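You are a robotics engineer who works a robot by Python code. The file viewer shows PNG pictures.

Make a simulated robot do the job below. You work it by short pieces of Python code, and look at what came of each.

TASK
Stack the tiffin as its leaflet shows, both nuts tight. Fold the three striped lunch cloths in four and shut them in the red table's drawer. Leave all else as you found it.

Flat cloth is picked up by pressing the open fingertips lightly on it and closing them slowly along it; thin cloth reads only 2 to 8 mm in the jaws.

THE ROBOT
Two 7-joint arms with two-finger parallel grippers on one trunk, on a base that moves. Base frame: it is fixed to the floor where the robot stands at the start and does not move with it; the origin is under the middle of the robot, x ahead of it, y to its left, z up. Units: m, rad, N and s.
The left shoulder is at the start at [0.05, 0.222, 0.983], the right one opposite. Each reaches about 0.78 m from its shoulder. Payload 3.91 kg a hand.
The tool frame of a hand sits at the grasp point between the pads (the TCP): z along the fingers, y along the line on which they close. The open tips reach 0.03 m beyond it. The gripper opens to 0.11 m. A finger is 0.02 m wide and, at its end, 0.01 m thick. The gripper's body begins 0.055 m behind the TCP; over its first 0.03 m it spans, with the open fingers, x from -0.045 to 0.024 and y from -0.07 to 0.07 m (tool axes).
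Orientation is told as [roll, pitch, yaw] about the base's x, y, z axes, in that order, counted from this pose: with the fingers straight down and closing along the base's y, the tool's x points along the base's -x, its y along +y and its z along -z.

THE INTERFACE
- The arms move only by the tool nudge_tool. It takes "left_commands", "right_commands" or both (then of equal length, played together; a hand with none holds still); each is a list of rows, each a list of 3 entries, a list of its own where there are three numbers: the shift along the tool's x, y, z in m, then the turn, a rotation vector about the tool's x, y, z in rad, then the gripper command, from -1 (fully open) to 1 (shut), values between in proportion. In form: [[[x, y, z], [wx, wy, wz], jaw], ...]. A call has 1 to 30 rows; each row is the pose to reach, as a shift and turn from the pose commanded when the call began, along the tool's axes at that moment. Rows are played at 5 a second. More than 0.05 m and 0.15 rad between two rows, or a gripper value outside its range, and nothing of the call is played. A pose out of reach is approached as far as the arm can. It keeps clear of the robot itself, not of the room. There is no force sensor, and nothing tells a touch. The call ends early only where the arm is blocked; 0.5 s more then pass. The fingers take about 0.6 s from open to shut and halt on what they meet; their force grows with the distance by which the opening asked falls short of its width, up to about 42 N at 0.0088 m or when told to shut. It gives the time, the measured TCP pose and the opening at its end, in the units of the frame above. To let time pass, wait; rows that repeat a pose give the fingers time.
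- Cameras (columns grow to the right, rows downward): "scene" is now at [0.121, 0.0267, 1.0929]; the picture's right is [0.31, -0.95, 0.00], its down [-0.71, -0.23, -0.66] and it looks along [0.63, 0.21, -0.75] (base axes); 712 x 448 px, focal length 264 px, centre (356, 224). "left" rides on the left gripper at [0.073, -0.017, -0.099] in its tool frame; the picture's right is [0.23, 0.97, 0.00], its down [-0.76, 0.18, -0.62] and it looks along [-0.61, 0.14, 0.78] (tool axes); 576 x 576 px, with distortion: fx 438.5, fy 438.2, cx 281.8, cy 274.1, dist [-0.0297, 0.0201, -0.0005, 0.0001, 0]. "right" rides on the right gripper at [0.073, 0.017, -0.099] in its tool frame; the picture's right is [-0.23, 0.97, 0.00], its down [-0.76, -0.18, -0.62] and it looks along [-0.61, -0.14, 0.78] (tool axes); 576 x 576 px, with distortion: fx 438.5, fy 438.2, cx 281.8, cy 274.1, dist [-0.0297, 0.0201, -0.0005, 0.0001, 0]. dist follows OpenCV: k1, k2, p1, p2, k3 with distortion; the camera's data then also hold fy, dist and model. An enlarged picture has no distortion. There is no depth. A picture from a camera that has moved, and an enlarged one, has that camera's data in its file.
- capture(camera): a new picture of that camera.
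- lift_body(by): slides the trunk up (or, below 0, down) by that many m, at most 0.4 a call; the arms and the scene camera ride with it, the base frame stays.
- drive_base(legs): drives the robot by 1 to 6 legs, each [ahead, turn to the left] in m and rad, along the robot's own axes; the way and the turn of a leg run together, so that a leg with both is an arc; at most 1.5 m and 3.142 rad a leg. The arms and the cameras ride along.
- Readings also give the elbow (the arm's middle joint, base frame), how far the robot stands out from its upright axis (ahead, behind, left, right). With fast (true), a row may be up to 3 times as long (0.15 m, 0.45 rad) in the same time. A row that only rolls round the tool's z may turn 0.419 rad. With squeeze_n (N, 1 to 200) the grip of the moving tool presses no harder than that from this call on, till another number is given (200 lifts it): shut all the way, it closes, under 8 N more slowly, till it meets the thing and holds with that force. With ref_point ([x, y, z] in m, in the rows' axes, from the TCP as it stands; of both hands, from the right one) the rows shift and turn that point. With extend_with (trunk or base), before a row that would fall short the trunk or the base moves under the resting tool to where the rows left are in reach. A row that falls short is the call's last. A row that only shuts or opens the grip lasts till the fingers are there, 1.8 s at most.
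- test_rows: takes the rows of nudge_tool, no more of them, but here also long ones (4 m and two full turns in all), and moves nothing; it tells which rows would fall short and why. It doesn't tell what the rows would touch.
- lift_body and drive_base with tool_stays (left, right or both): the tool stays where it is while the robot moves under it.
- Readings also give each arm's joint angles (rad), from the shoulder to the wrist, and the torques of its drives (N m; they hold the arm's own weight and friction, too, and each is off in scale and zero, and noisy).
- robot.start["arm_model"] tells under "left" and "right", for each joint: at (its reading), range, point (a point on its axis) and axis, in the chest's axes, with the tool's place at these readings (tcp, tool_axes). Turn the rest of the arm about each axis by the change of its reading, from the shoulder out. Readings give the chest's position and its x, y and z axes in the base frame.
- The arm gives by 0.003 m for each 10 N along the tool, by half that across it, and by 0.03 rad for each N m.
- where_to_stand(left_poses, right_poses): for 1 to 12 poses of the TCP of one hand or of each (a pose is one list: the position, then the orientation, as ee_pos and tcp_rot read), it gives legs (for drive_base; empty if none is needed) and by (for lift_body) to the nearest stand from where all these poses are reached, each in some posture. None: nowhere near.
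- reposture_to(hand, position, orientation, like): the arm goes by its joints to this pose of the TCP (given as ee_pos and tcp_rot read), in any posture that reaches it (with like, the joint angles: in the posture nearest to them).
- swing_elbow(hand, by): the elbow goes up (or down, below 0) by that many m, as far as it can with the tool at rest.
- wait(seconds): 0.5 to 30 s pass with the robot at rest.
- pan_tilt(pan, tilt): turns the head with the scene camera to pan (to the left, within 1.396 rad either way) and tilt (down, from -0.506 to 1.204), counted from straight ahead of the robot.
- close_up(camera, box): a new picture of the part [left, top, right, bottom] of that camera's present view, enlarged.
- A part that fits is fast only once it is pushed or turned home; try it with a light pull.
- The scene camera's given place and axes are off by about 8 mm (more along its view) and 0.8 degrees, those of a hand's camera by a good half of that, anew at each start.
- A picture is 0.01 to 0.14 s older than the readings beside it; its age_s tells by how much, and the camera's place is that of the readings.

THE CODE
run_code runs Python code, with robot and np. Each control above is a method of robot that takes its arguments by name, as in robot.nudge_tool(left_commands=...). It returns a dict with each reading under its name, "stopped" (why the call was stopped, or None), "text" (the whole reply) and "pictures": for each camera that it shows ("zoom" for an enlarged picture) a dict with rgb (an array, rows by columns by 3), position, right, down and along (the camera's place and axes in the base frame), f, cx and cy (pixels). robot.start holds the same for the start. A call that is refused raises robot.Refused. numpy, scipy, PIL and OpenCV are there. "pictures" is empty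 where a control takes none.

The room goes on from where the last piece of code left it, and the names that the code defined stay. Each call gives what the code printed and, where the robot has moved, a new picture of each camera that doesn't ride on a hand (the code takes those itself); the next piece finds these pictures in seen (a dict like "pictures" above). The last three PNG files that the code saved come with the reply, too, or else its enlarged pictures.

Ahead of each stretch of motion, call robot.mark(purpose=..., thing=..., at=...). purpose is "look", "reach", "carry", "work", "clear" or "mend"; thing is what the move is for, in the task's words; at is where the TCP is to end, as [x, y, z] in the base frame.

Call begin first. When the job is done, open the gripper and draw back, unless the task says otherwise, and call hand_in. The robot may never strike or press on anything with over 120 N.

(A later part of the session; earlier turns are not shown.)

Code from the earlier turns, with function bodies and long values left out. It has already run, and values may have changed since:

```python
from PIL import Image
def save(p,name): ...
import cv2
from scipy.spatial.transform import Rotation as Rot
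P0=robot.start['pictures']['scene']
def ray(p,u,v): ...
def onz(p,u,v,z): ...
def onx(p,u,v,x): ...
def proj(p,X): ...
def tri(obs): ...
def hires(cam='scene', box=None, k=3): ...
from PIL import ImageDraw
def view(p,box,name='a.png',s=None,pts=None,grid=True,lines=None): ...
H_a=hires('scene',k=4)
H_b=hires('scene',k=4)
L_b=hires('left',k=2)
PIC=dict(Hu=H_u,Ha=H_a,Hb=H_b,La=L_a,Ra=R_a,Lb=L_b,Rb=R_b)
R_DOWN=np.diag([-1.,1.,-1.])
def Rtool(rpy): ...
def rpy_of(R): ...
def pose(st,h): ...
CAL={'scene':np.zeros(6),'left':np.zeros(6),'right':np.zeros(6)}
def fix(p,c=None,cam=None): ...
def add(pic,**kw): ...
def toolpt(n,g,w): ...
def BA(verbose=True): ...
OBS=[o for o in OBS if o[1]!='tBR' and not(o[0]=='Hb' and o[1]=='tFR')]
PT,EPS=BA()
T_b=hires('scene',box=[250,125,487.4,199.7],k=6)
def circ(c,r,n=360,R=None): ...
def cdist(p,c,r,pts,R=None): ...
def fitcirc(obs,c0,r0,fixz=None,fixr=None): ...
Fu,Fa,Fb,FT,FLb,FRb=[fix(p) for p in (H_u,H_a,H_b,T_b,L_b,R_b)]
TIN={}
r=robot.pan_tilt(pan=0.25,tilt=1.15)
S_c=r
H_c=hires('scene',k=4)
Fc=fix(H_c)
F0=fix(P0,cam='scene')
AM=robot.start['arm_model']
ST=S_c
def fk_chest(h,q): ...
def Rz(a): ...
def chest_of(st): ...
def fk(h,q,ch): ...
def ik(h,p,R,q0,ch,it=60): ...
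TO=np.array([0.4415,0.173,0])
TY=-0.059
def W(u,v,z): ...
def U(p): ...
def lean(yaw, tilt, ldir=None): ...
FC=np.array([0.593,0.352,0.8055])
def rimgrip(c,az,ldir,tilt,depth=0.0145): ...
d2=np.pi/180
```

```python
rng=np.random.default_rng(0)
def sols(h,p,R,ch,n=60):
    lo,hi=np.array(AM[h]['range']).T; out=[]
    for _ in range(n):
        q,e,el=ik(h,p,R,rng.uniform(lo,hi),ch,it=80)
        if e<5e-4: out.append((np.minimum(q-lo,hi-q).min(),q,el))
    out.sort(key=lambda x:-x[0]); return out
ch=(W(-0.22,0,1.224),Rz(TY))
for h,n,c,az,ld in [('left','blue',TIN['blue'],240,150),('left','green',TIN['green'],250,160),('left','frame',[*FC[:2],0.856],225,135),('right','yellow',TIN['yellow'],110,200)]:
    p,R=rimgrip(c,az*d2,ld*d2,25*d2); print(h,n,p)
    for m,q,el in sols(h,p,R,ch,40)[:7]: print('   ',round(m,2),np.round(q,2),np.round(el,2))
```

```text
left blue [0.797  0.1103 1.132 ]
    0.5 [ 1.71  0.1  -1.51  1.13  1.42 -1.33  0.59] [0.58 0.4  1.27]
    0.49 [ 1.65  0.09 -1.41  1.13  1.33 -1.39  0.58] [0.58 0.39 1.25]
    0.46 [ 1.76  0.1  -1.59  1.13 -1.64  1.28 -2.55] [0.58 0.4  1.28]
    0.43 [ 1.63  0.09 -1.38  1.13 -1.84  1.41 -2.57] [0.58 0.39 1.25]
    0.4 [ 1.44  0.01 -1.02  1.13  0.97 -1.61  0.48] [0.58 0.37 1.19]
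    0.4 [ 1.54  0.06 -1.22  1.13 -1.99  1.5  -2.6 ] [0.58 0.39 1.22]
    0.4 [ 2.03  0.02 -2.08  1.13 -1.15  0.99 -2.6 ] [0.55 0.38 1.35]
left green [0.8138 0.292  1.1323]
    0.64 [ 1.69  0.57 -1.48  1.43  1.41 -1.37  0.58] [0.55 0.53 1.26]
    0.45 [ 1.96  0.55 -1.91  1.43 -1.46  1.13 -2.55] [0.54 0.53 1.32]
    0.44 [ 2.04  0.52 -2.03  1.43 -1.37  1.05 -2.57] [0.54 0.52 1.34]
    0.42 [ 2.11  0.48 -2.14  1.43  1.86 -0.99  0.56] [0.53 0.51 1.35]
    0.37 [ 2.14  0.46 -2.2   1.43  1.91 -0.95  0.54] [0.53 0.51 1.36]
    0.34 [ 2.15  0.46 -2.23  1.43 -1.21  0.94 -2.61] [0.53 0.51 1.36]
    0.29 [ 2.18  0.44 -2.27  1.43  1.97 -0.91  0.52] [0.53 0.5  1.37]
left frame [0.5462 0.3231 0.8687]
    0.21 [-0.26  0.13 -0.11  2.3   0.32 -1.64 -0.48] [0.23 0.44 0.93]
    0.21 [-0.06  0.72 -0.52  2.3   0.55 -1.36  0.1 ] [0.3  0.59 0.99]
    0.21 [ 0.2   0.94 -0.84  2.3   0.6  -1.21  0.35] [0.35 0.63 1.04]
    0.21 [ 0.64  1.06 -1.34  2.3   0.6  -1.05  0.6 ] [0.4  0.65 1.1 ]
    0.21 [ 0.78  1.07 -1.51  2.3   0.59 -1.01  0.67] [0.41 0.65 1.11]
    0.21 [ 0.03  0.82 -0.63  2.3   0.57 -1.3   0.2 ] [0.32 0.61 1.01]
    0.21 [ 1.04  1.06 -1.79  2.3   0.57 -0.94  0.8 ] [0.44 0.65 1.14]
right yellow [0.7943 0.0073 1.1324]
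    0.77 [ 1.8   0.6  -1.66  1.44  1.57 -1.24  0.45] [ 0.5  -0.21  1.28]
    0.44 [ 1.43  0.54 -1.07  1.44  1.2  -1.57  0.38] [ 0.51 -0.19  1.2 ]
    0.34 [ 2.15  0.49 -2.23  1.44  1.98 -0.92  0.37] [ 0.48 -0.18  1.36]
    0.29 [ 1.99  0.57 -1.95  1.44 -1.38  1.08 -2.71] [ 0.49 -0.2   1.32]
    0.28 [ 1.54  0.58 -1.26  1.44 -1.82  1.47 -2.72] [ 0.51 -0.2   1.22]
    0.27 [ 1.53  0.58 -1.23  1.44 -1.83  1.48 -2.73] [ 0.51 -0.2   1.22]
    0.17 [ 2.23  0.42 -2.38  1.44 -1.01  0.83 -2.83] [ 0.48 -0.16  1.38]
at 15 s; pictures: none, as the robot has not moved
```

```python
from scipy.spatial.transform import Slerp
CMD={}; WID={'left':0.11,'right':0.11}
def sync(st,hands=('left','right')):
    global ST
    ST=st
    for h in hands: CMD[h]=pose(st,h)
sync(S_c)
def jaw(w): return float(np.clip(1-2*w/0.11,-1,1))
def wp(p=None,R=None,w=None,v=0.2,om=0.65,b=0.03): return dict(p=p,R=R,w=w,v=v,om=om,b=b)
def plan(h,wps,acc=0.35):
    # waypoints -> timed dense path with rounded corners
    p,R=CMD[h]; w=WID[h]; P=[np.array(p,float)];Rs=[R];Ws=[w];T=[];B=[]
    for k in wps:
        p2=P[-1] if k['p'] is None else np.array(k['p'],float); R2=Rs[-1] if k['R'] is None else k['R']; w2=Ws[-1] if k['w'] is None else k['w']
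        d=np.linalg.norm(p2-P[-1]); a=Rot.from_matrix(R2@Rs[-1].T).magnitude()
        T.append(max(d/k['v'],a/k['om'],abs(w2-Ws[-1])/k.get('wv',0.15),1e-3)); B.append(k['b'])
        P.append(p2);Rs.append(R2);Ws.append(w2)
    t=np.r_[0,np.cumsum(T)]; P=np.array(P); sl=Slerp(t,Rot.from_matrix(np.array(Rs)))
    def at(s):
        s=float(np.clip(s,0,t[-1])); pos=np.array([np.interp(s,t,P[:,i]) for i in range(3)])
        for i in range(1,len(t)-1):
            d0=np.linalg.norm(P[i]-P[i-1]); d1=np.linalg.norm(P[i+1]-P[i])
            if min(d0,d1)<1e-5: continue
            f0=min(B[i-1]/d0,0.5); f1=min(B[i-1]/d1,0.5); s0=t[i]-f0*T[i-1]; s1=t[i]+f1*T[i]
            if s0<s<s1:
                x=0.5*(s-s0)/(t[i]-s0) if s<t[i] else 0.5+0.5*(s-t[i])/(s1-t[i])
                a=P[i]+(P[i-1]-P[i])*f0; c=P[i]+(P[i+1]-P[i])*f1
                pos=(1-x)**2*a+2*x*(1-x)*P[i]+x*x*c
        return pos,sl(s).as_matrix(),float(np.interp(s,t,Ws))
    return t[-1],at
def sample(T,at,n=None,ramp=0.4):
    ramp=min(ramp,T); n0=max(1,int(np.ceil((T+ramp)/0.2-1e-6))); n=n or n0
    D=T+ramp; out=[]
    for i in range(1,n+1):
        x=D*i/n
        s=x*x/(2*ramp) if x<ramp else (T-(D-x)**2/(2*ramp) if x>D-ramp else x-ramp/2)
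        out.append(at(s))
    return out
def torows(h,seq):
    p0,R0=CMD[h]
    return [[(R0.T@(p-p0)).tolist(),Rot.from_matrix(R0.T@R).as_rotvec().tolist(),jaw(w)] for p,R,w in seq]
def brief(r):
    s='t=%.1f stopped=%s'%(r['clock'],r['stopped'])
    for h in ('left','right'):
        s+='\n %s p=%s rpy=%s w=%.4f q=%s elbow=%s'%(h,np.array(r[h+'_ee_pos']),np.array(r[h+'_tcp_rot']),r[h+'_grip_width'],np.round(r[h+'_joint angles'],2),np.round(r[h+'_elbow'],2))
    return s
def seqs(left=None,right=None,stretch=True,ramp=0.4):
    S={h:plan(h,k) for h,k in (('left',left),('right',right)) if k is not None}
    Q={h:sample(*S[h],ramp=ramp) for h in S}; n=max(len(q) for q in Q.values())
    return {h:(sample(*S[h],n=n,ramp=ramp) if stretch else Q[h]+[Q[h][-1]]*(n-len(Q[h]))) for h in S}
def play(Q,free=True,quiet=False,**kw):
    global ST
    n=len(next(iter(Q.values())))
    for i in range(0,n,30):
        r=robot.nudge_tool(**{h+'_commands':torows(h,Q[h][i:i+30]) for h in Q},**kw); ST=r
        for h in Q:
            p,R,w=Q[h][i:i+30][-1]; CMD[h]=(p,R); WID[h]=w
        extra=[l for l in r['text'].split('\n') if not any(l.startswith(k) for k in r if k!='stopped')]
        if extra: print('NOTE',extra)
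        if r['stopped']: print('STOPPED',r['stopped']); sync(r,Q.keys()); break
    for h in Q:
        p,R=pose(r,h); e=p-CMD[h][0]; er=Rot.from_matrix(R@CMD[h][1].T).as_rotvec()
        if not quiet: print(h,'rows',n,'err mm',np.round(e*1000,1),'mrad',np.round(er*1000))
        if free is True or (free and h in free): CMD[h]=(p,R)
    if not quiet: print(brief(r))
    return r
def move(left=None,right=None,stretch=True,ramp=0.4,**kw): return play(seqs(left,right,stretch,ramp),**kw)
def test(left=None,right=None,stretch=True):
    Q=seqs(left,right,stretch); n=len(next(iter(Q.values())))
    idx=np.unique(np.round(np.linspace(0,n-1,min(n,30))).astype(int))
    r=robot.test_rows(**{h+'_commands':torows(h,[Q[h][i] for i in idx]) for h in Q}); print('rows',n,r['text'] if isinstance(r,dict) else r)
def cap(cam,k=None,box=None):
    p=hires(cam,box,k) if k else dict(robot.capture(camera=cam)['pictures'][cam],cam=cam)
    p['st']=ST
    return p
A_pos=W(-0.22,0,0); print(A_pos)
pg,Rg=rimgrip(TIN['blue'],240*d2,150*d2,25*d2)
Rl=Rz(-TY)@Rg
pl=np.array([0.40,0.06,1.16]); pr=np.array([0.33,-0.30,1.12])
test(right=[wp(pr,lean(0.2,0))])
ch=chest_of(ST)
for m,q,el in sols('left',pl,Rl,ch,40)[:7]: print('   ',round(m,2),np.round(q,2),np.round(el,2))
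robot.mark(purpose='reach',thing='blue tin',at=(Rz(TY)@pl+A_pos).tolist())
r=move(right=[wp(pr,lean(0.2,0))])
```

```text
[0.2219 0.186  0.    ]
rows 9 every row is in reach
    0.41 [ 1.82  0.62 -1.44  2.11  1.51 -1.48  1.05] [0.3  0.38 1.29]
    0.41 [ 2.37  0.54 -2.03  2.11  1.78 -1.    1.01] [0.24 0.36 1.41]
    0.41 [ 1.99  0.63 -1.63  2.11  1.59 -1.34  1.05] [0.28 0.38 1.33]
    0.24 [ 1.5   0.53 -1.09  2.11 -1.79  1.77 -2.13] [0.31 0.36 1.21]
    0.11 [ 1.37  0.47 -0.95  2.11 -1.87  1.9  -2.17] [0.32 0.34 1.18]
    0.1 [ 1.36  0.46 -0.94  2.11  1.26 -1.91  0.97] [0.32 0.34 1.18]
    0.02 [-0.94  2.55  1.29  2.11  1.69 -1.16  1.04] [0.26 0.37 1.37]
right rows 9 err mm [ 1.9 -0.9  2.3] mrad [ 3. -3.  1.]
t=17.7 stopped=None
 left p=[0.4042 0.3849 1.0948] rpy=[ 0.001 -0.001  0.003] w=0.1102 q=[-0.57  2.01  0.52  1.8   1.91 -1.4   0.43] elbow=[0.14 0.49 1.33]
 right p=[ 0.3319 -0.3009  1.1223] rpy=[ 0.002 -0.003  0.201] w=0.1098 q=[ 2.14  1.32 -1.86  2.19 -1.3   1.7  -2.47] elbow=[ 0.13 -0.51  1.27]
at 18 s; pictures: scene
```

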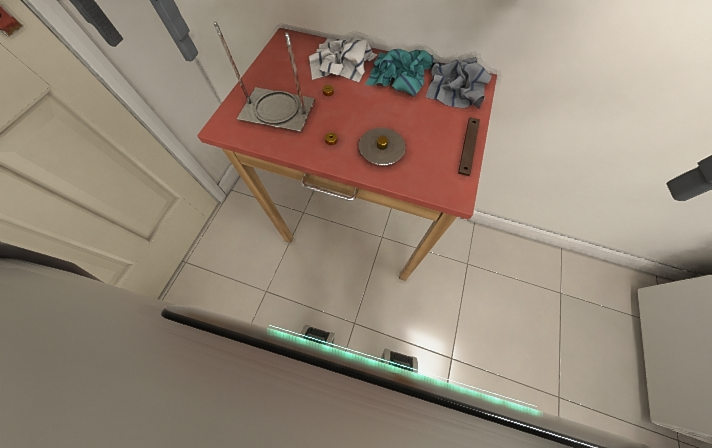

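```python
try:
    r=robot.reposture_to(hand='left',position=pl.tolist(),orientation=rpy_of(Rl).tolist(),like=[1.82,0.62,-1.44,2.11,1.51,-1.48,1.05])
    sync(r); print(brief(r))
except robot.Refused as e: print('refused',e)
```

```text
t=22.6 stopped=None
 left p=[0.3997 0.0589 1.1588] rpy=[ 0.    -0.436 -0.471] w=0.1102 q=[ 1.81  0.62 -1.42  2.11  1.51 -1.49  1.04] elbow=[0.3  0.38 1.28]
 right p=[ 0.3318 -0.3006  1.1223] rpy=[ 0.    -0.001  0.199] w=0.1098 q=[ 2.15  1.32 -1.87  2.19 -1.3   1.7  -2.47] elbow=[ 0.13 -0.51  1.27]
at 23 s; pictures: scene
```

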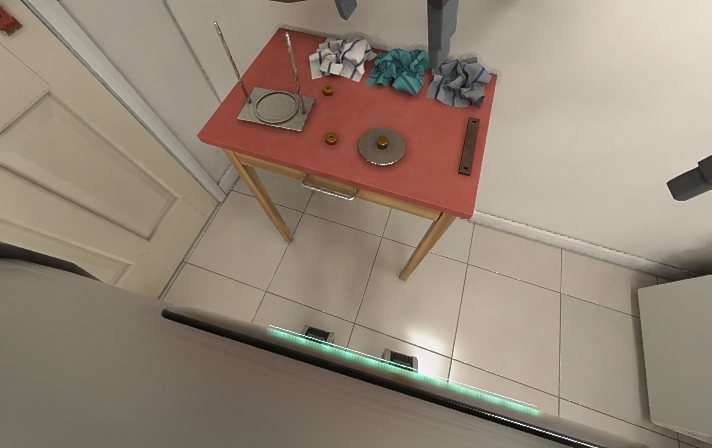

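```python
x,y,th=ST['robot x, y, heading']; dxy=A_pos[:2]-[x,y]; a=np.arctan2(dxy[1],dxy[0])
r=robot.drive_base(legs=[[0,float(a-th)],[float(np.linalg.norm(dxy)),0],[0,float(TY-a)]]); sync(r); print(r['text'])
r=robot.pan_tilt(pan=0.15,tilt=0.75); sync(r)
H_d=cap('scene',4); PIC['Hd']=H_d; Fd=fix(H_d)
L_d=cap('left',2); PIC['Ld']=L_d
view(H_d,[500,0,2300,1792],'a.png',pts=proj(Fd,list(PT.values())))
view(L_d,[0,0,1152,850],'b.png',lines=[proj(fix(L_d),circ(TIN['blue'],0.0555,60)).tolist()])
```

```text
clock: 32.5
left_ee_pos: [0.4518, 0.4486, 1.1591]
left_tcp_rot: [0.0, -0.435, 0.224]
left_grip_width: 0.1102
left_joint angles: [1.81, 0.62, -1.424, 2.105, 1.508, -1.496, 1.051]
left_joint torques: [9.74, 1.33, 5.85, -1.66, -0.24, 0.3, 0.01]
left_elbow: [0.1701, 0.6273, 1.2839]
right_ee_pos: [0.627, 0.126, 1.122]
right_tcp_rot: [0.001, -0.003, 0.886]
right_grip_width: 0.1098
right_joint angles: [2.15, 1.314, -1.868, 2.189, -1.302, 1.702, -2.47]
right_joint torques: [8.67, -4.87, 5.74, -2.32, 0.12, 0.08, -0.01]
right_elbow: [0.5994, -0.1593, 1.2687]
trunk travel left (down, up): [-0.464, 0.018]
robot x, y, heading: [0.1774, 0.1486, 0.685]
stands out: [0.448, 0.293, 0.44, 0.57]
chest position: [0.18, 0.1486, 1.2234]
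chest axes: [[0.774, 0.6332, -0.0003], [-0.6332, 0.774, 0.0], [0.0002, 0.0002, 1.0]]
head pan, tilt: [0.25, 1.15]
stopped in leg 2: the robot was blocked; the commanded pose is now the measured one
at 34 s; pictures: scene, a.png, b.png
```

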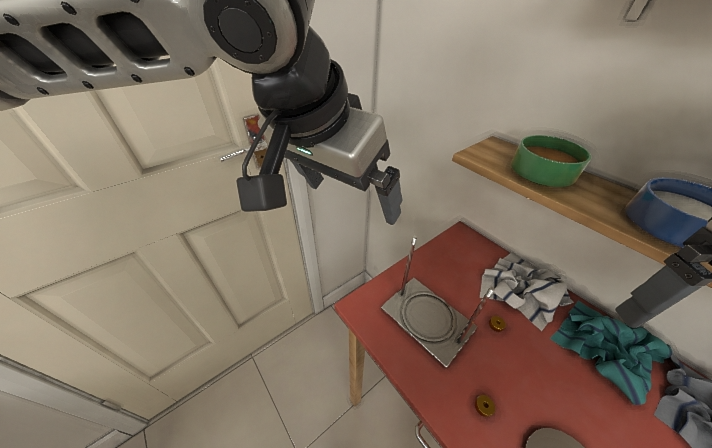

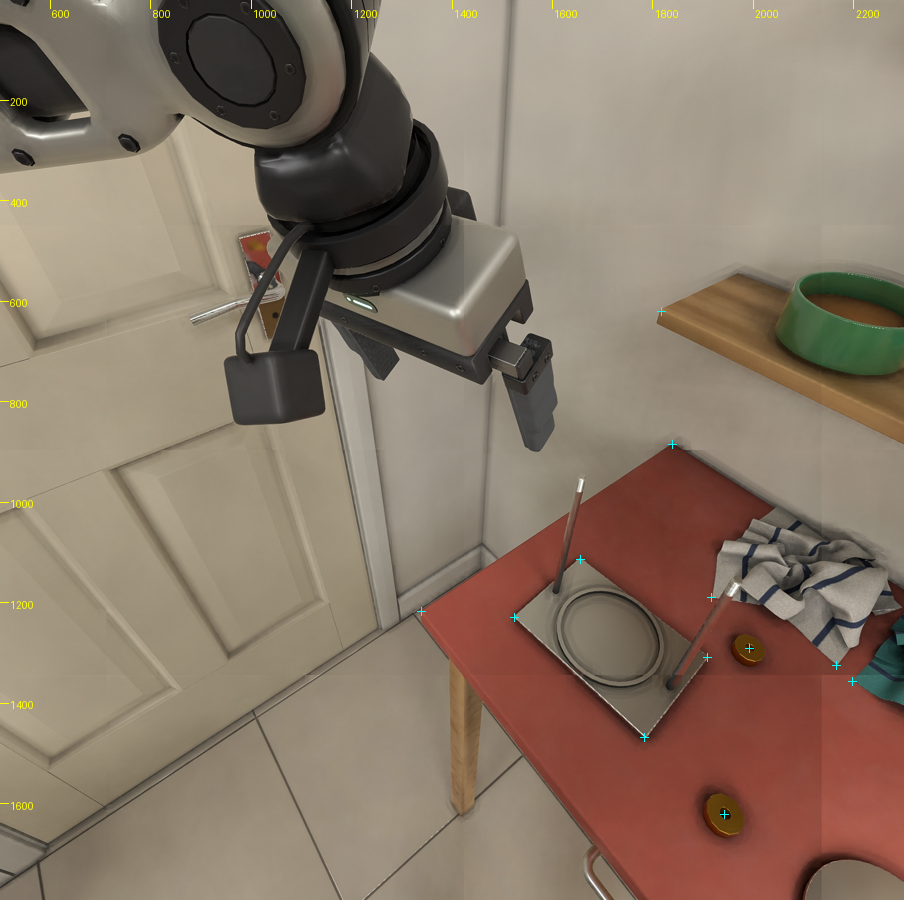

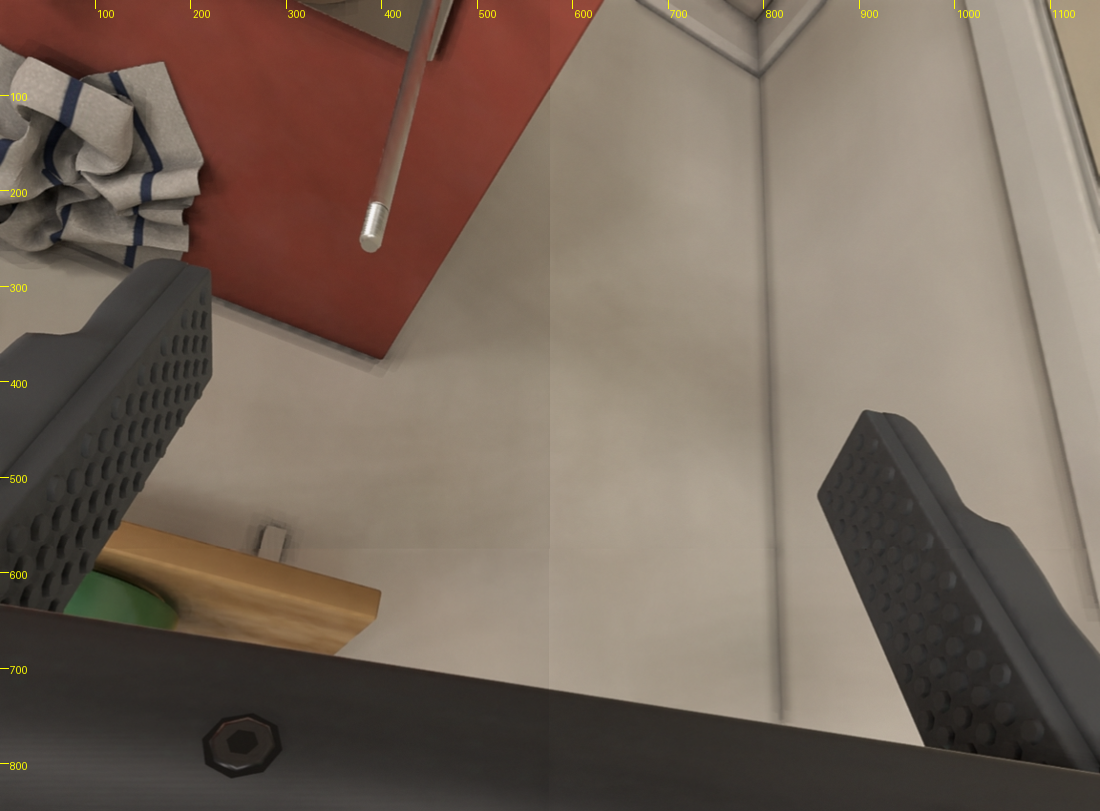

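```python
robot.mark(purpose='mend',thing='find what blocked the drive',at=ST['left_ee_pos'])
r=robot.pan_tilt(pan=-0.95,tilt=0.75); sync(r)
H_e=cap('scene',4); PIC['He']=H_e; Fe=fix(H_e)
R_e=cap('right',2); PIC['Re']=R_e
view(H_e,[0,0,2848,1792],'a.png',pts=proj(Fe,list(PT.values())))
view(R_e,[0,0,1152,850],'b.png')
```

```text
at 36 s; pictures: scene, a.png, b.png
```

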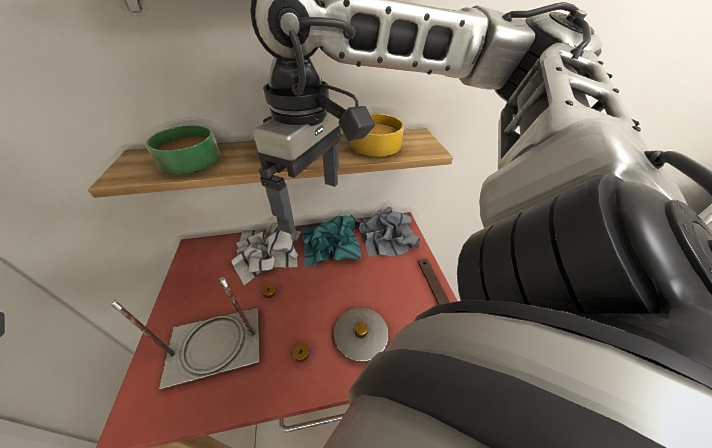

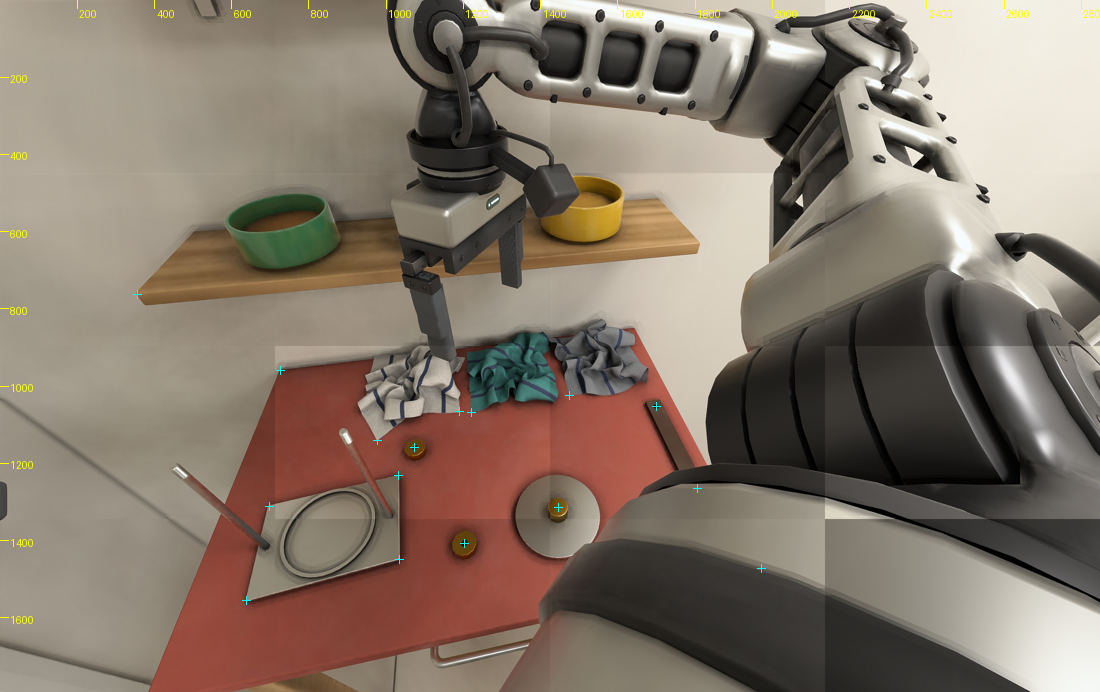

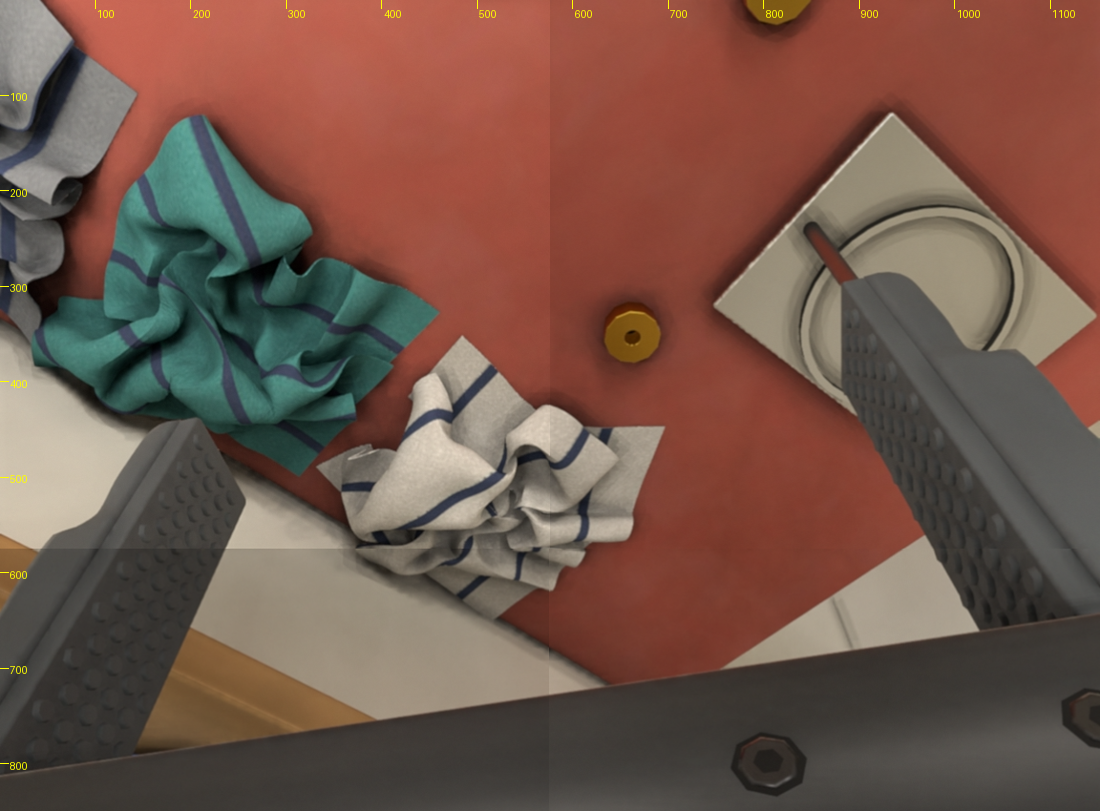

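```python
bx,by,_=ST['robot x, y, heading']
QL=np.array([1.7,0.4,-1.5,1.4,1.4,-1.35,0.55]); QR=np.array([1.8,0.4,-1.6,1.5,-1.5,1.3,-2.0])
def chk(h,p,R,ch):
    q,e,el=ik(h,np.array(p,float),R,QL if h=='left' else QR,ch,it=100); lo,hi=np.array(AM[h]['range']).T
    return 'e=%.3f q=%s'%(e,np.round(q,2))
for adv,th in [(0,0.1),(0.025,0.1),(0.025,0.0)]:
    a=(0.685+th)/2
    ch=(np.array([bx+adv*np.cos(a),by+adv*np.sin(a),1.223]),Rz(th)); print('adv',adv,'heading',th,U(ch[0]))
    for h,n,c,az,ld in [('left','blue',TIN['blue'],245,155),('left','green',TIN['green'],255,165),('left','frame',[*FC[:2],0.856],225,135),('right','yellow',TIN['yellow'],110,200),('right','frame y',[*FC[:2],0.945],135,225),('right','blue',TIN['blue'],120,210),('right','frame b',[*FC[:2],0.856],135,225)]:
        print('  ',h,n,chk(h,*rimgrip(c,az*d2,ld*d2,25*d2),ch))
    print('   right bar pick',chk('right',[0.606,-0.138,0.83],lean(-0.04,0),ch))
    print('   right bar place',chk('right',[0.593,0.352,1.03],lean(0.03-np.pi/2,0),ch),chk('right',[0.593,0.352,1.03],lean(0.03+np.pi/2,0),ch))
```

```text
adv 0 heading 0.1 [-0.2622 -0.0399  1.223 ]
   left blue e=0.000 q=[ 1.7  -0.28 -1.46  0.49  1.46 -1.29  0.24]
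   left green e=0.000 q=[ 1.69  0.22 -1.48  0.9   1.45 -1.32  0.33]
   left frame e=0.000 q=[ 1.19  0.92 -1.79  2.05  0.9  -0.83  0.46]
   right yellow e=0.000 q=[ 1.79  0.67 -1.65  1.37 -1.61  1.27 -2.67]
   right frame y e=0.000 q=[ 1.57 -0.24 -1.88  1.43 -1.95  1.05 -1.99]
   right blue e=0.000 q=[ 1.76  0.17 -1.63  1.01 -1.58  1.25 -2.7 ]
   right frame b e=0.000 q=[ 1.37 -0.29 -2.01  1.28 -2.09  0.93 -1.97]
   right bar pick e=0.000 q=[ 1.36  1.06 -1.99  1.7  -1.78  0.99 -2.27]
   right bar place e=0.000 q=[ 1.66 -0.34 -1.73  0.92 -1.39  1.47 -0.26] e=0.090 q=[ 1.73 -0.15 -1.8   1.19 -1.44  1.35 -2.98]
adv 0.025 heading 0.1 [-0.2397 -0.029   1.223 ]
   left blue e=0.000 q=[ 1.7  -0.19 -1.48  0.73  1.44 -1.31  0.4 ]
   left green e=0.000 q=[ 1.69  0.28 -1.49  1.07  1.43 -1.33  0.44]
   left frame e=0.000 q=[ 1.17  0.93 -1.82  2.13  0.8  -0.86  0.56]
   right yellow e=0.000 q=[ 1.81  0.75 -1.65  1.5  -1.62  1.28 -2.62]
   right frame y e=0.000 q=[ 1.58 -0.23 -1.89  1.54 -1.98  1.07 -1.89]
   right blue e=0.000 q=[ 1.78  0.26 -1.64  1.19 -1.6   1.25 -2.6 ]
   right frame b e=0.000 q=[ 1.39 -0.27 -2.03  1.39 -2.15  0.96 -1.87]
   right bar pick e=0.000 q=[ 1.36  1.13 -2.01  1.79 -1.83  0.98 -2.25]
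   right bar place e=0.000 q=[ 1.68 -0.28 -1.73  1.1  -1.39  1.45 -0.14] e=0.071 q=[ 1.72 -0.14 -1.77  1.26 -1.44  1.38 -2.98]
adv 0.025 heading 0.0 [-0.2392 -0.0302  1.223 ]
   left blue e=0.000 q=[ 1.7   0.01 -1.49  0.95  1.41 -1.33  0.53]
   left green e=0.000 q=[ 1.69  0.47 -1.49  1.23  1.42 -1.35  0.52]
   left frame e=0.000 q=[ 1.15  1.06 -1.84  2.21  0.73 -0.84  0.64]
   right yellow e=0.000 q=[ 1.79  0.58 -1.64  1.38 -1.6   1.26 -2.67]
   right frame y e=0.000 q=[ 1.57 -0.34 -1.88  1.44 -1.95  1.05 -1.98]
   right blue e=0.000 q=[ 1.76  0.09 -1.62  1.03 -1.57  1.25 -2.69]
   right frame b e=0.000 q=[ 1.37 -0.38 -2.03  1.29 -2.1   0.94 -1.96]
   right bar pick e=0.000 q=[ 1.36  0.98 -1.98  1.71 -1.8   1.01 -2.28]
   right bar place e=0.006 q=[ 1.56 -0.38 -1.57  1.01 -1.58  1.55 -0.21] e=0.086 q=[ 1.74 -0.25 -1.79  1.2  -1.43  1.35 -2.98]
at 36 s; pictures: none, as the robot has not moved
```

```python
robot.mark(purpose='reach',thing='blue tin',at=[0.60,0.25,1.16])
r=robot.drive_base(legs=[[0.025,-0.605]]); sync(r); print(r['text'])
r=robot.pan_tilt(pan=0.0,tilt=0.75); sync(r)
H_f=cap('scene',4); PIC['Hf']=H_f; Ff=fix(H_f)
L_f=cap('left',2); PIC['Lf']=L_f
view(H_f,[400,200,2300,1792],'a.png',pts=proj(Ff,list(PT.values())))
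view(L_f,[0,0,1152,850],'b.png',lines=[proj(fix(L_f),circ(TIN['blue'],0.0555,60)).tolist()])
```

```text
clock: 37.9
left_ee_pos: [0.596, 0.2526, 1.1603]
left_tcp_rot: [0.0, -0.436, -0.372]
left_grip_width: 0.1102
left_joint angles: [1.81, 0.618, -1.424, 2.105, 1.506, -1.496, 1.052]
left_joint torques: [9.46, 1.53, 5.77, -1.53, -0.29, 0.36, 0.01]
left_elbow: [0.4646, 0.5606, 1.2839]
right_ee_pos: [0.5579, -0.1124, 1.1224]
right_tcp_rot: [0.0, -0.003, 0.287]
right_grip_width: 0.1098
right_joint angles: [2.149, 1.314, -1.866, 2.189, -1.302, 1.703, -2.47]
right_joint torques: [9.06, -3.58, 6.08, -1.94, 0.15, 0.12, -0.03]
right_elbow: [0.378, -0.3347, 1.2701]
trunk travel left (down, up): [-0.464, 0.018]
robot x, y, heading: [0.2038, 0.1586, 0.088]
stands out: [0.448, 0.293, 0.439, 0.571]
chest position: [0.2024, 0.1576, 1.2218]
chest axes: [[0.9963, 0.0864, 0.0001], [-0.0864, 0.9963, 0.0002], [0.0, -0.0002, 1.0]]
head pan, tilt: [-0.949, 0.75]
at 39 s; pictures: scene, a.png, b.png
```

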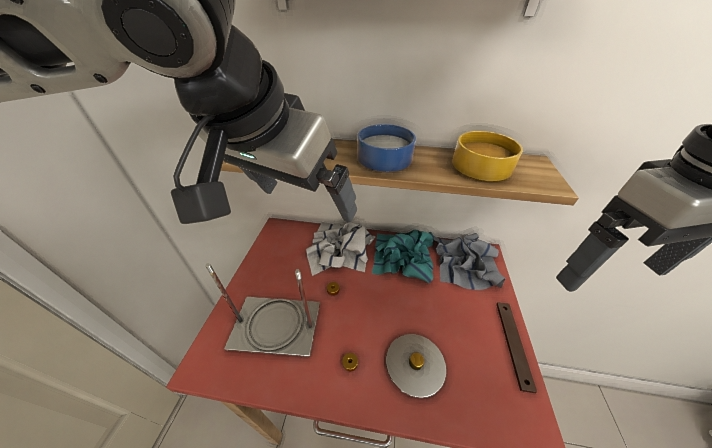

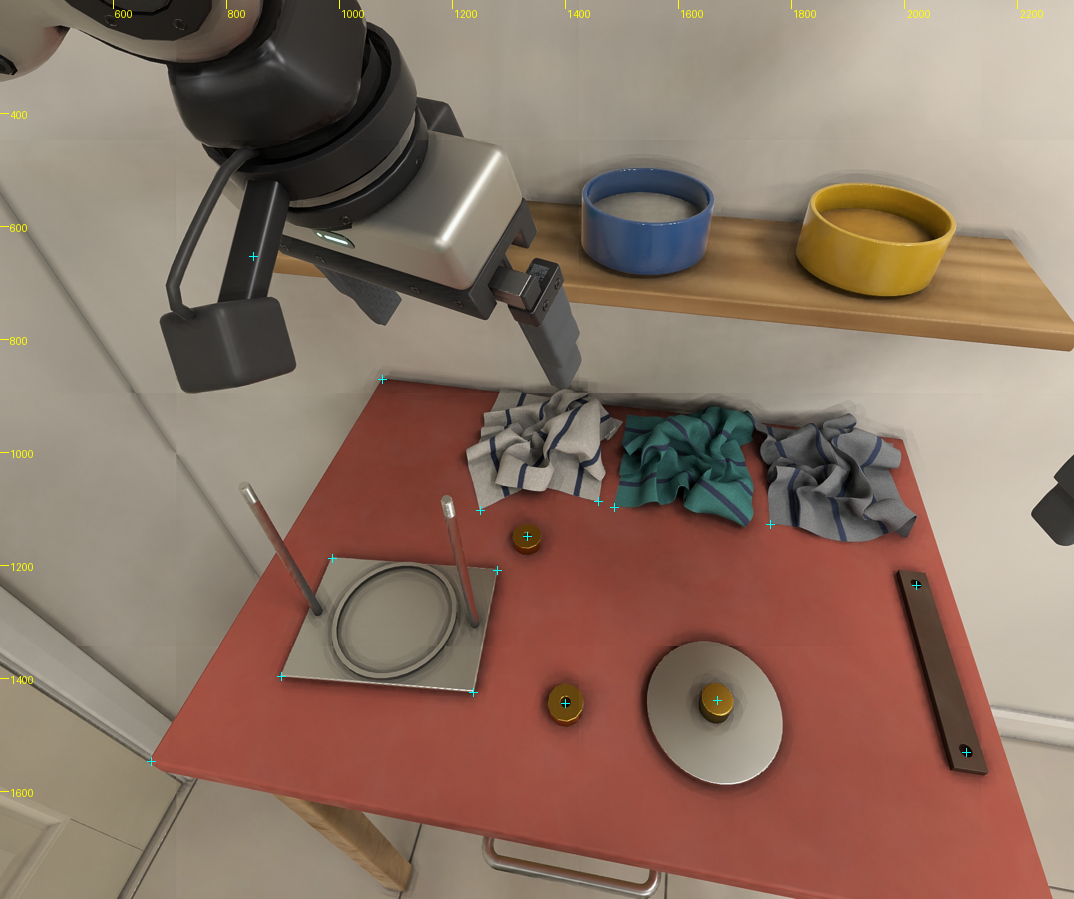

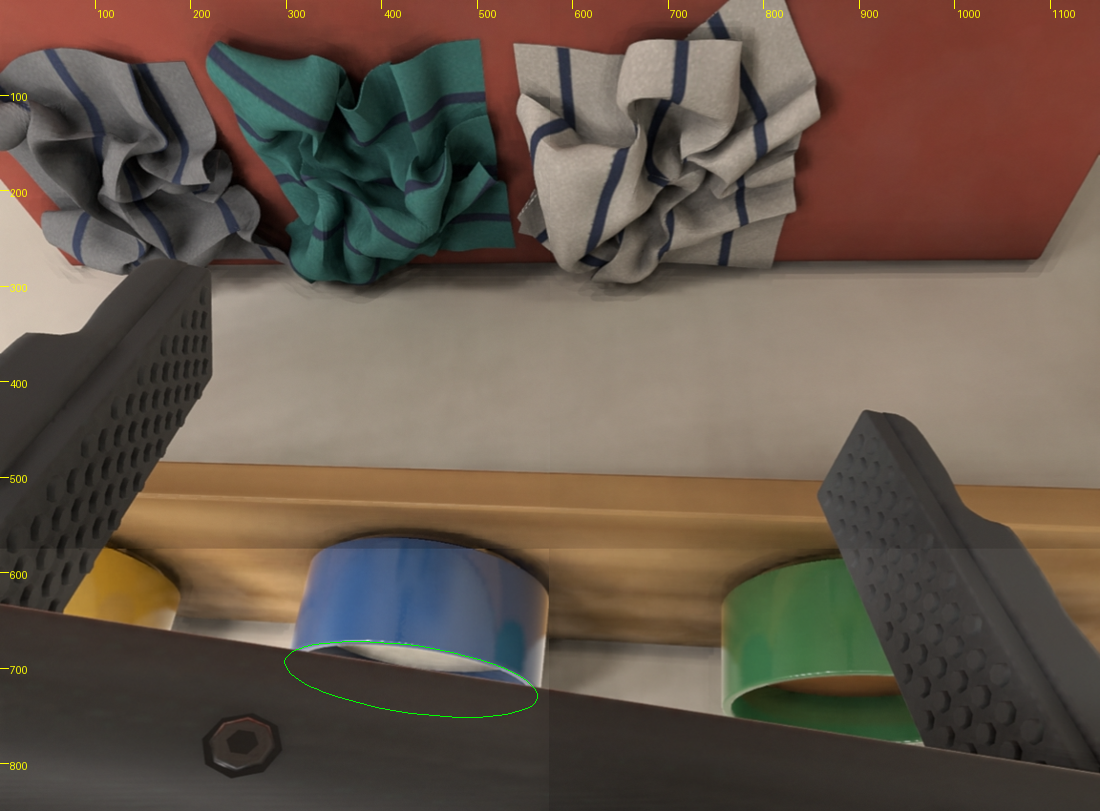

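```python
def ortho(p,c,half,res,yaw=0):
    # top-down view: up = +x (turned by yaw), right = -y
    hx,hy=(half,half) if np.isscalar(half) else half
    n=int(round(2*hx/res)); m=int(round(2*hy/res))
    a=(hx-(np.arange(n)+0.5)*res); b=(hy-(np.arange(m)+0.5)*res)
    A,B=np.meshgrid(a,b,indexing='ij'); X=np.stack([A.ravel(),B.ravel(),0*A.ravel()],1)@Rz(yaw).T+np.array(c)
    uv=proj(p,X).astype(np.float32)-0.5
    return cv2.remap(p['rgb'],uv[:,0].reshape(n,m),uv[:,1].reshape(n,m),cv2.INTER_CUBIC)
def feat(im):
    g=cv2.GaussianBlur(im.astype(np.float32),(0,0),1.5)
    m=np.sqrt((cv2.Sobel(g,cv2.CV_32F,1,0)**2+cv2.Sobel(g,cv2.CV_32F,0,1)**2).sum(2)); return np.sqrt(m)
def match(pref,uvref,p,X,half=0.007,res=0.0002,search=0.004):
    Xr=onz(pref,*uvref,X[2]); T=feat(ortho(pref,Xr,half,res)); I=ortho(p,X,half+search,res)
    s=cv2.matchTemplate(feat(I),T,cv2.TM_CCOEFF_NORMED); _,mx,_,(j,i)=cv2.minMaxLoc(s); c=(s.shape[0]-1)/2
    Y=X+np.array([-(i-c)*res,-(j-c)*res,0]); return proj(p,Y),mx,Y
def sheet(items,name='a.png',half=0.012,res=0.0002,cols=9):
    n=int(round(2*half/res)); rows=(len(items)+cols-1)//cols; S=Image.new('RGB',(cols*n,rows*n)); d=ImageDraw.Draw(S)
    for k,(p,X,lab) in enumerate(items):
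        x0,y0=(k%cols)*n,(k//cols)*n; S.paste(Image.fromarray(ortho(p,X,half,res)),(x0,y0)); c=n/2-0.5
        for a,b in ((-14,-5),(5,14)):
            d.line([(x0+c+a,y0+c),(x0+c+b,y0+c)],fill=(0,255,255)); d.line([(x0+c,y0+c+a),(x0+c,y0+c+b)],fill=(0,255,255))
        d.text((x0+2,y0+2),lab,fill=(255,255,0))
    S.save(name)
def getobs(p,k):
    for o in OBS:
        if o[0]==p and o[1]==k: return o[2]
def auto(pics,names,ref='Hb',thr=0.6):
    items=[]
    for pn in pics:
        F=fix(PIC[pn]); H,Wd=F['rgb'].shape[:2]
        for k in names:
            uv=proj(F,PT[k])
            if (PT[k]-F['position'])@F['along']<0.02 or not(25<uv[0]<Wd-25 and 25<uv[1]<H-25): continue
            uv,sc,Y=match(fix(PIC[ref]),getobs(ref,k),F,PT[k])
            if sc>thr:
                OBS[:]=[o for o in OBS if not(o[0]==pn and o[1]==k)]; OBS.append((pn,k,uv)); items.append((F,Y,'%s %s %.2f'%(pn,k,sc)))
    return items
NM=['pFL','pFR','pBL','pBR','nutN','nutF','barN','barF','knob','wc1','tc1','gc1']
it=auto(['Hc','Hd','He','Hf','Re','Lf','Ld','Lb','Rb'],NM)
sheet([(fix(H_b),onz(fix(H_b),*getobs('Hb',k),PT[k][2]),'ref '+k) for k in NM]+it)
```

```text
at 39 s; pictures: a.png
```

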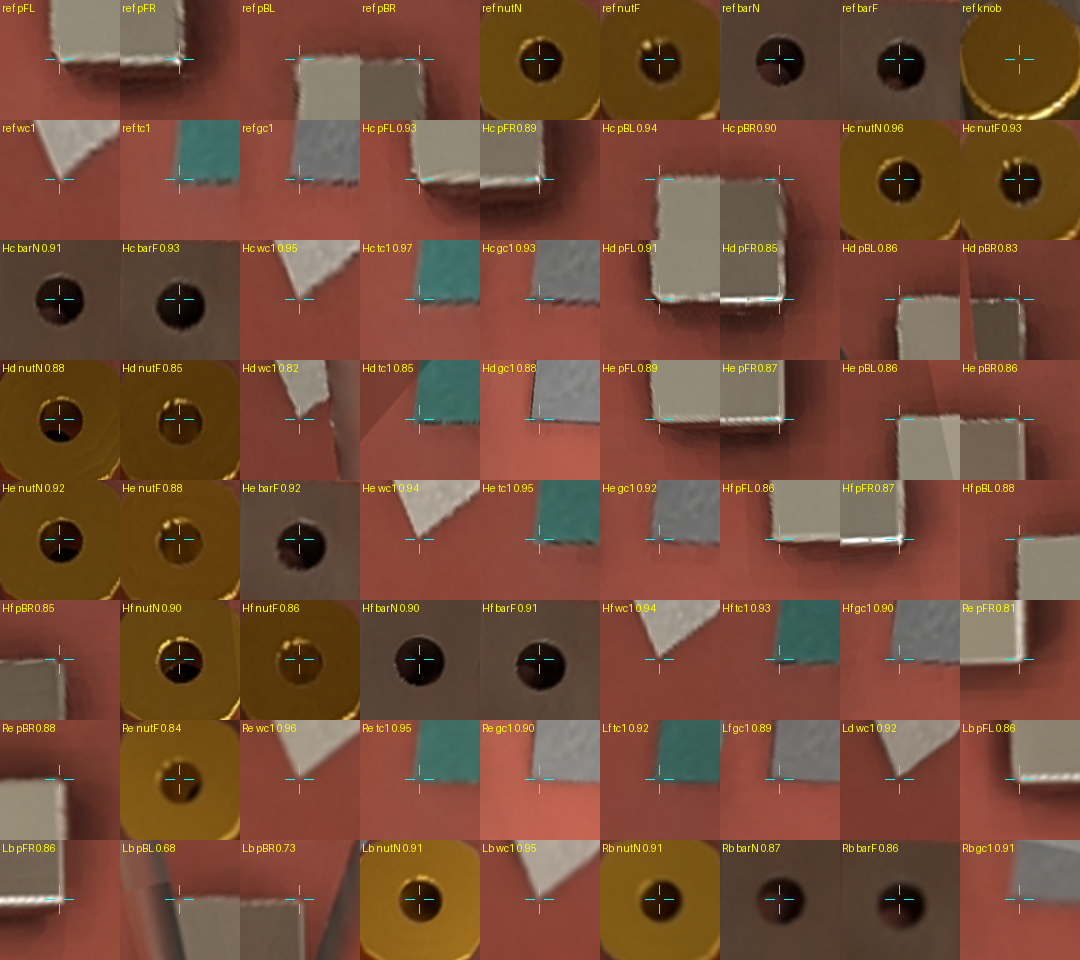

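```python
it=auto(['Ha','Hu'],NM,thr=0.8)
PT,EPS=BA()
def Fx(n): return fix(PIC[n],CAL[PIC[n]['cam']]+EPS.get(n,0))
sheet([(Fx(n),np.array([0.5936,0.3522,0.811]),n) for n in ('Hf','Hd','He','Lb')],half=0.085,res=0.0003,cols=2)
sheet([(Fx(n),TIN[t],n+t) for n,t in (('Hf','blue'),('Hf','yellow'),('Hd','green'),('He','green'),('He','yellow'),('Hd','blue'))],'b.png',half=0.07,res=0.0004,cols=3)
```

```text
cost 32.27315573046275
{'scene': array([ 0.0045, -0.0035, -0.0174,  0.0065, -0.0086,  0.0118]), 'left': array([-0.0037, -0.004 , -0.002 ,  0.001 ,  0.0003,  0.0037]), 'right': array([-0.0033,  0.0001, -0.0032,  0.0038, -0.0003,  0.0017])}
[ 0.0097  0.001   0.0304  0.0232  0.0253 -0.0635]
barF [ 0.6827 -0.1412  0.8071]
barN [ 0.5339 -0.135   0.8073]
gc1 [ 0.7442 -0.0119  0.7994]
knob [0.5453 0.0643 0.8264]
nutF [0.6936 0.2463 0.8117]
nutN [0.536  0.188  0.8118]
pBL [0.6495 0.4376 0.807 ]
pBR [0.6551 0.2705 0.8059]
pFL [0.5339 0.435  0.8056]
pFR [0.5385 0.2678 0.8056]
shFL [0.7832 0.4913 1.0691]
tBL [0.9291 0.4848 0.7976]
tFL [0.4632 0.5131 0.796 ]
tFR [ 0.4222 -0.1643  0.7979]
tc1 [0.7495 0.1576 0.7995]
wc1 [0.7278 0.3048 0.7994]
wc2 [0.7549 0.1762 0.7995]
[('Hb', 'wc2', [-0.2, 1.9]), ('Rb', 'tFR', [-0.8, -1.6]), ('Lb', 'pBL', [6.4, 0.5]), ('Ha', 'm_far', [-0.5, -1.8]), ('Rb', 'm_far', [0.9, 1.2]), ('Rb', 'p_far', [-1.0, -2.4]), ('Lb', 'm_far', [-0.3, -1.9]), ('Lb', 'p_far', [-0.5, 2.4])]
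{'Ha': [-0.3, -0.0, 0.0, 0.0, -0.0, 0.1], 'Hb': [0.4, -0.0, -0.1, 0.0, -0.1, -0.1], 'Hc': [-0.0, -0.1, 0.0, -0.0, 0.1, -0.1], 'Hd': [0.0, 0.1, -0.2, 0.1, 0.0, 0.0], 'He': [-0.0, -0.2, 0.1, -0.0, -0.0, -0.0], 'Hf': [0.0, -0.1, 0.1, -0.0, -0.0, -0.0], 'Hu': [0.0, 0.3, -0.1, 0.0, 0.0, 0.1], 'La': [-0.0, 0.0, 0.0, -0.0, -0.0, -0.0], 'Lb': [-0.0, 0.1, 0.0, 0.0, -0.0, 0.0], 'Ld': [0.4, -0.3, 0.0, -0.1, -0.1, -0.1], 'Lf': [-0.5, 0.2, -0.0, 0.0, 0.1, 0.1], 'Ra': [-0.2, 0.7, -0.1, 0.3, 0.1, 0.1], 'Rb': [-0.5, -1.5, -0.2, -1.0, 0.1, -0.1], 'Re': [0.8, 0.2, 0.3, 0.1, -0.3, -0.0]}
at 39 s; pictures: a.png, b.png
```

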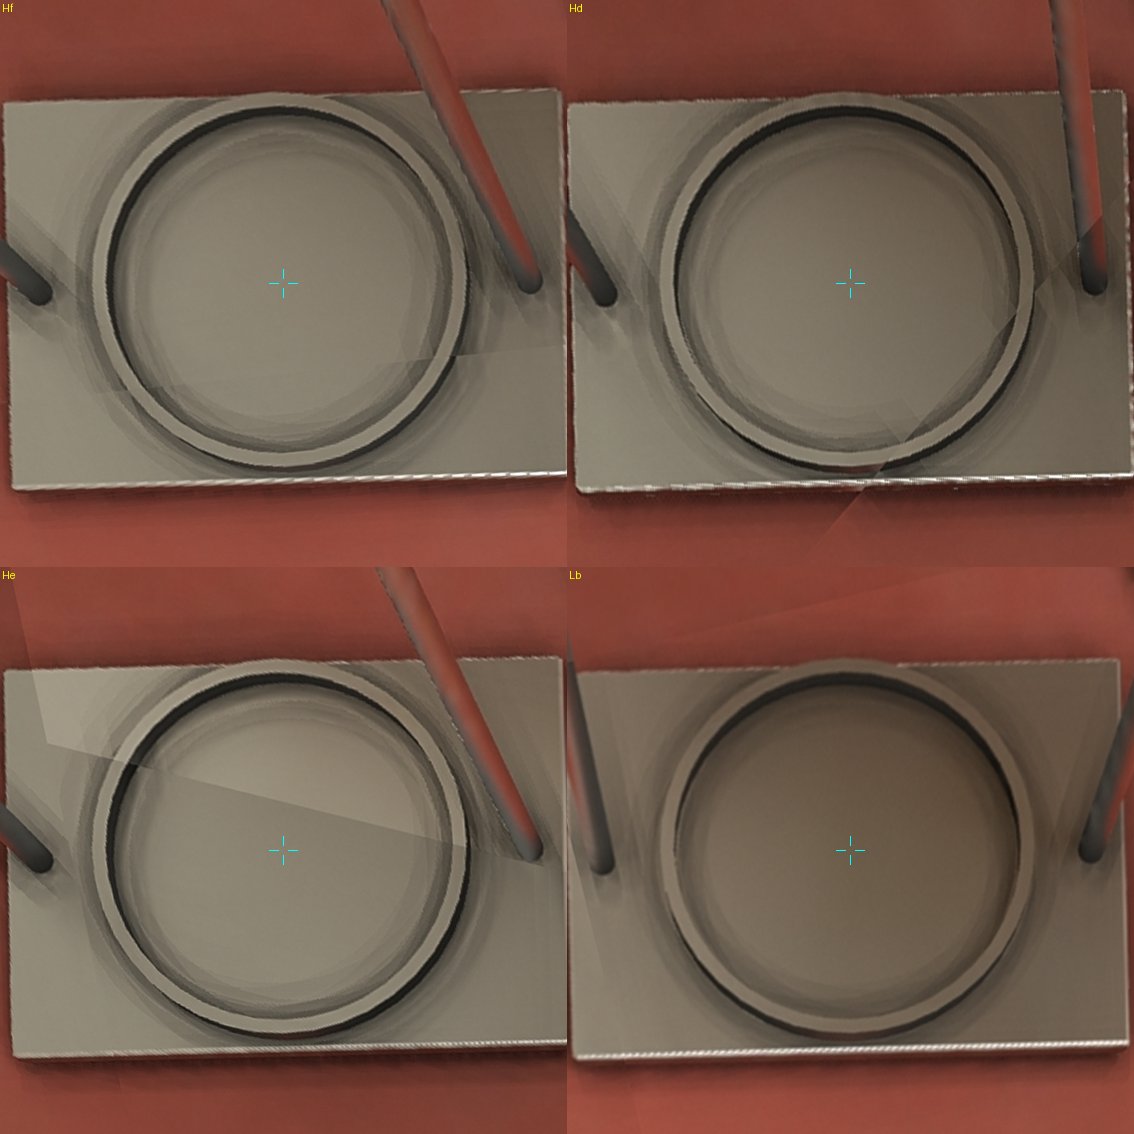

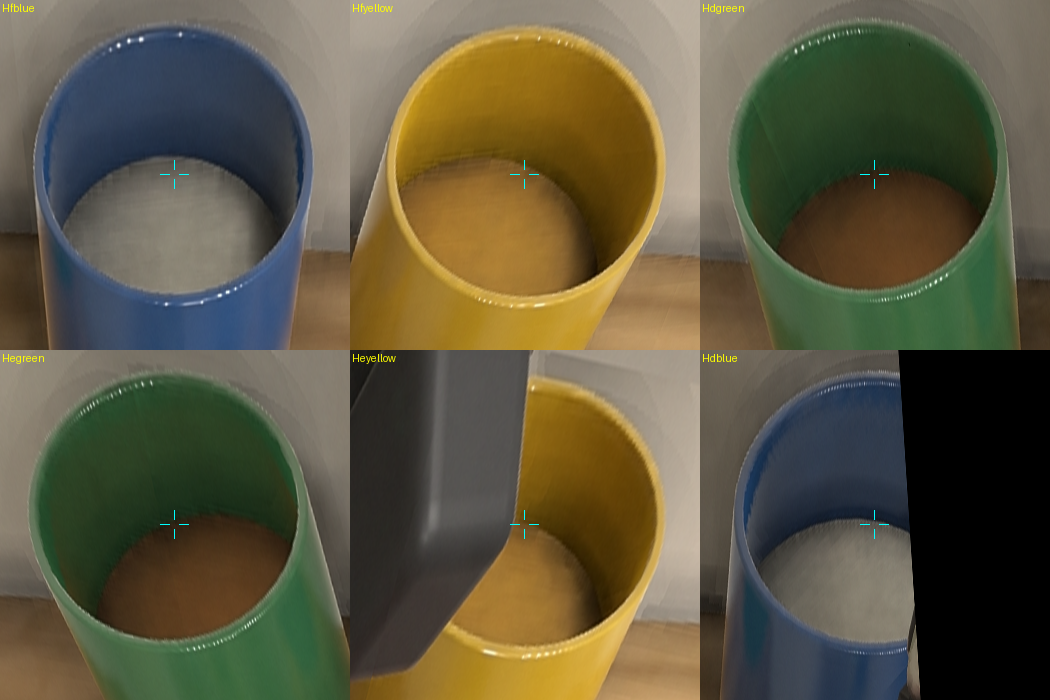

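```python
def o2px(p,c,half,res,pts,yaw=0):
    hx,hy=(half,half) if np.isscalar(half) else half
    X=[np.array(c)+Rz(yaw)@np.array([hx-v*res,hy-u*res,0]) for u,v in pts]; return proj(p,X)
FT=fix(T_b,CAL['scene']+EPS['Hb']); Fu=Fx('Hu')
old={k:v.copy() for k,v in TIN.items()}
ex={'blue':[(Fx('Hf'),o2px(Fx('Hf'),old['blue'],0.07,0.0004,[(34,164),(313,164),(174,24),(174,305)]))],
    'yellow':[(Fx('Hf'),o2px(Fx('Hf'),old['yellow'],0.07,0.0004,[(36,166),(315,166),(176,26),(176,307)]))],
    'green':[(Fx('Hd'),o2px(Fx('Hd'),old['green'],0.07,0.0004,[(28,160),(307,160),(168,19),(168,301)])),(Fx('He'),o2px(Fx('He'),old['green'],0.07,0.0004,[(29,160),(308,160),(168,21),(168,301)]))]}
for n,a,b in [('green',[(248,124),(365,82),(484,112),(365,154)],[(1095,868),(1257,868),(1175,862)]),
              ('blue',[(625,162),(745,124),(873,170),(760,206)],[(1352,878),(1520,880),(1435,871)]),
              ('yellow',[(1050,203),(1160,169),(1220,267)],[(1641,887),(1832,893),(1730,881)])]:
    c,r_,e=fitcirc([(FT,a),(Fu,b)]+ex[n],old[n],0.055); print(n,c,r_,e); TIN[n]=c
FC=np.array([0.595,0.3533,0.806])
Fb,Fa=Fx('Hb'),Fx('Ha')
RODL=tri([(Fb,962.3,890.5),(Fu,795,1141),(Fa,845.5,474)])[0];RODR=tri([(Fb,1188.3,926),(Fu,1068,1164.5),(Fa,1128,495.5)])[0];print(RODL,RODR)
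pg,Rg=rimgrip(TIN['blue'],245*d2,155*d2,25*d2); print(pg)
pre=pg+np.array([0,0,0.024])-0.012*Rg[:,2]
print(pre,'wrist',pre-0.19*Rg[:,2])
test(left=[wp(pre,Rg,0.035),wp(pg)])
```

```text
green [0.8505 0.3409 1.1193] 0.0560391148885364 [ 0.2 -0.6  0.5  0.6  0.1  0.6  1.2 -0.  -0.8  0.6  0.1 -0.5 -0.1 -0.   0.1]
blue [0.8376 0.1509 1.1197] 0.055667552958069064 [-0.3 -0.9  0.1 -0.   0.4 -0.1  0.8  0.2 -0.1  0.6  0.1]
yellow [ 0.827  -0.0387  1.1199] 0.05613185852770461 [-0.   0.1  1.1  0.8  0.3  1.  -0.6 -0.7  0.5 -0.6]
[0.5928 0.4267 0.9965] [0.5969 0.2792 0.9964]
[0.8035 0.1077 1.1324]
[0.7989 0.1099 1.1672] wrist [0.7262 0.1438 1.3394]
rows 10 every row is in reach
at 39 s; pictures: scene
```

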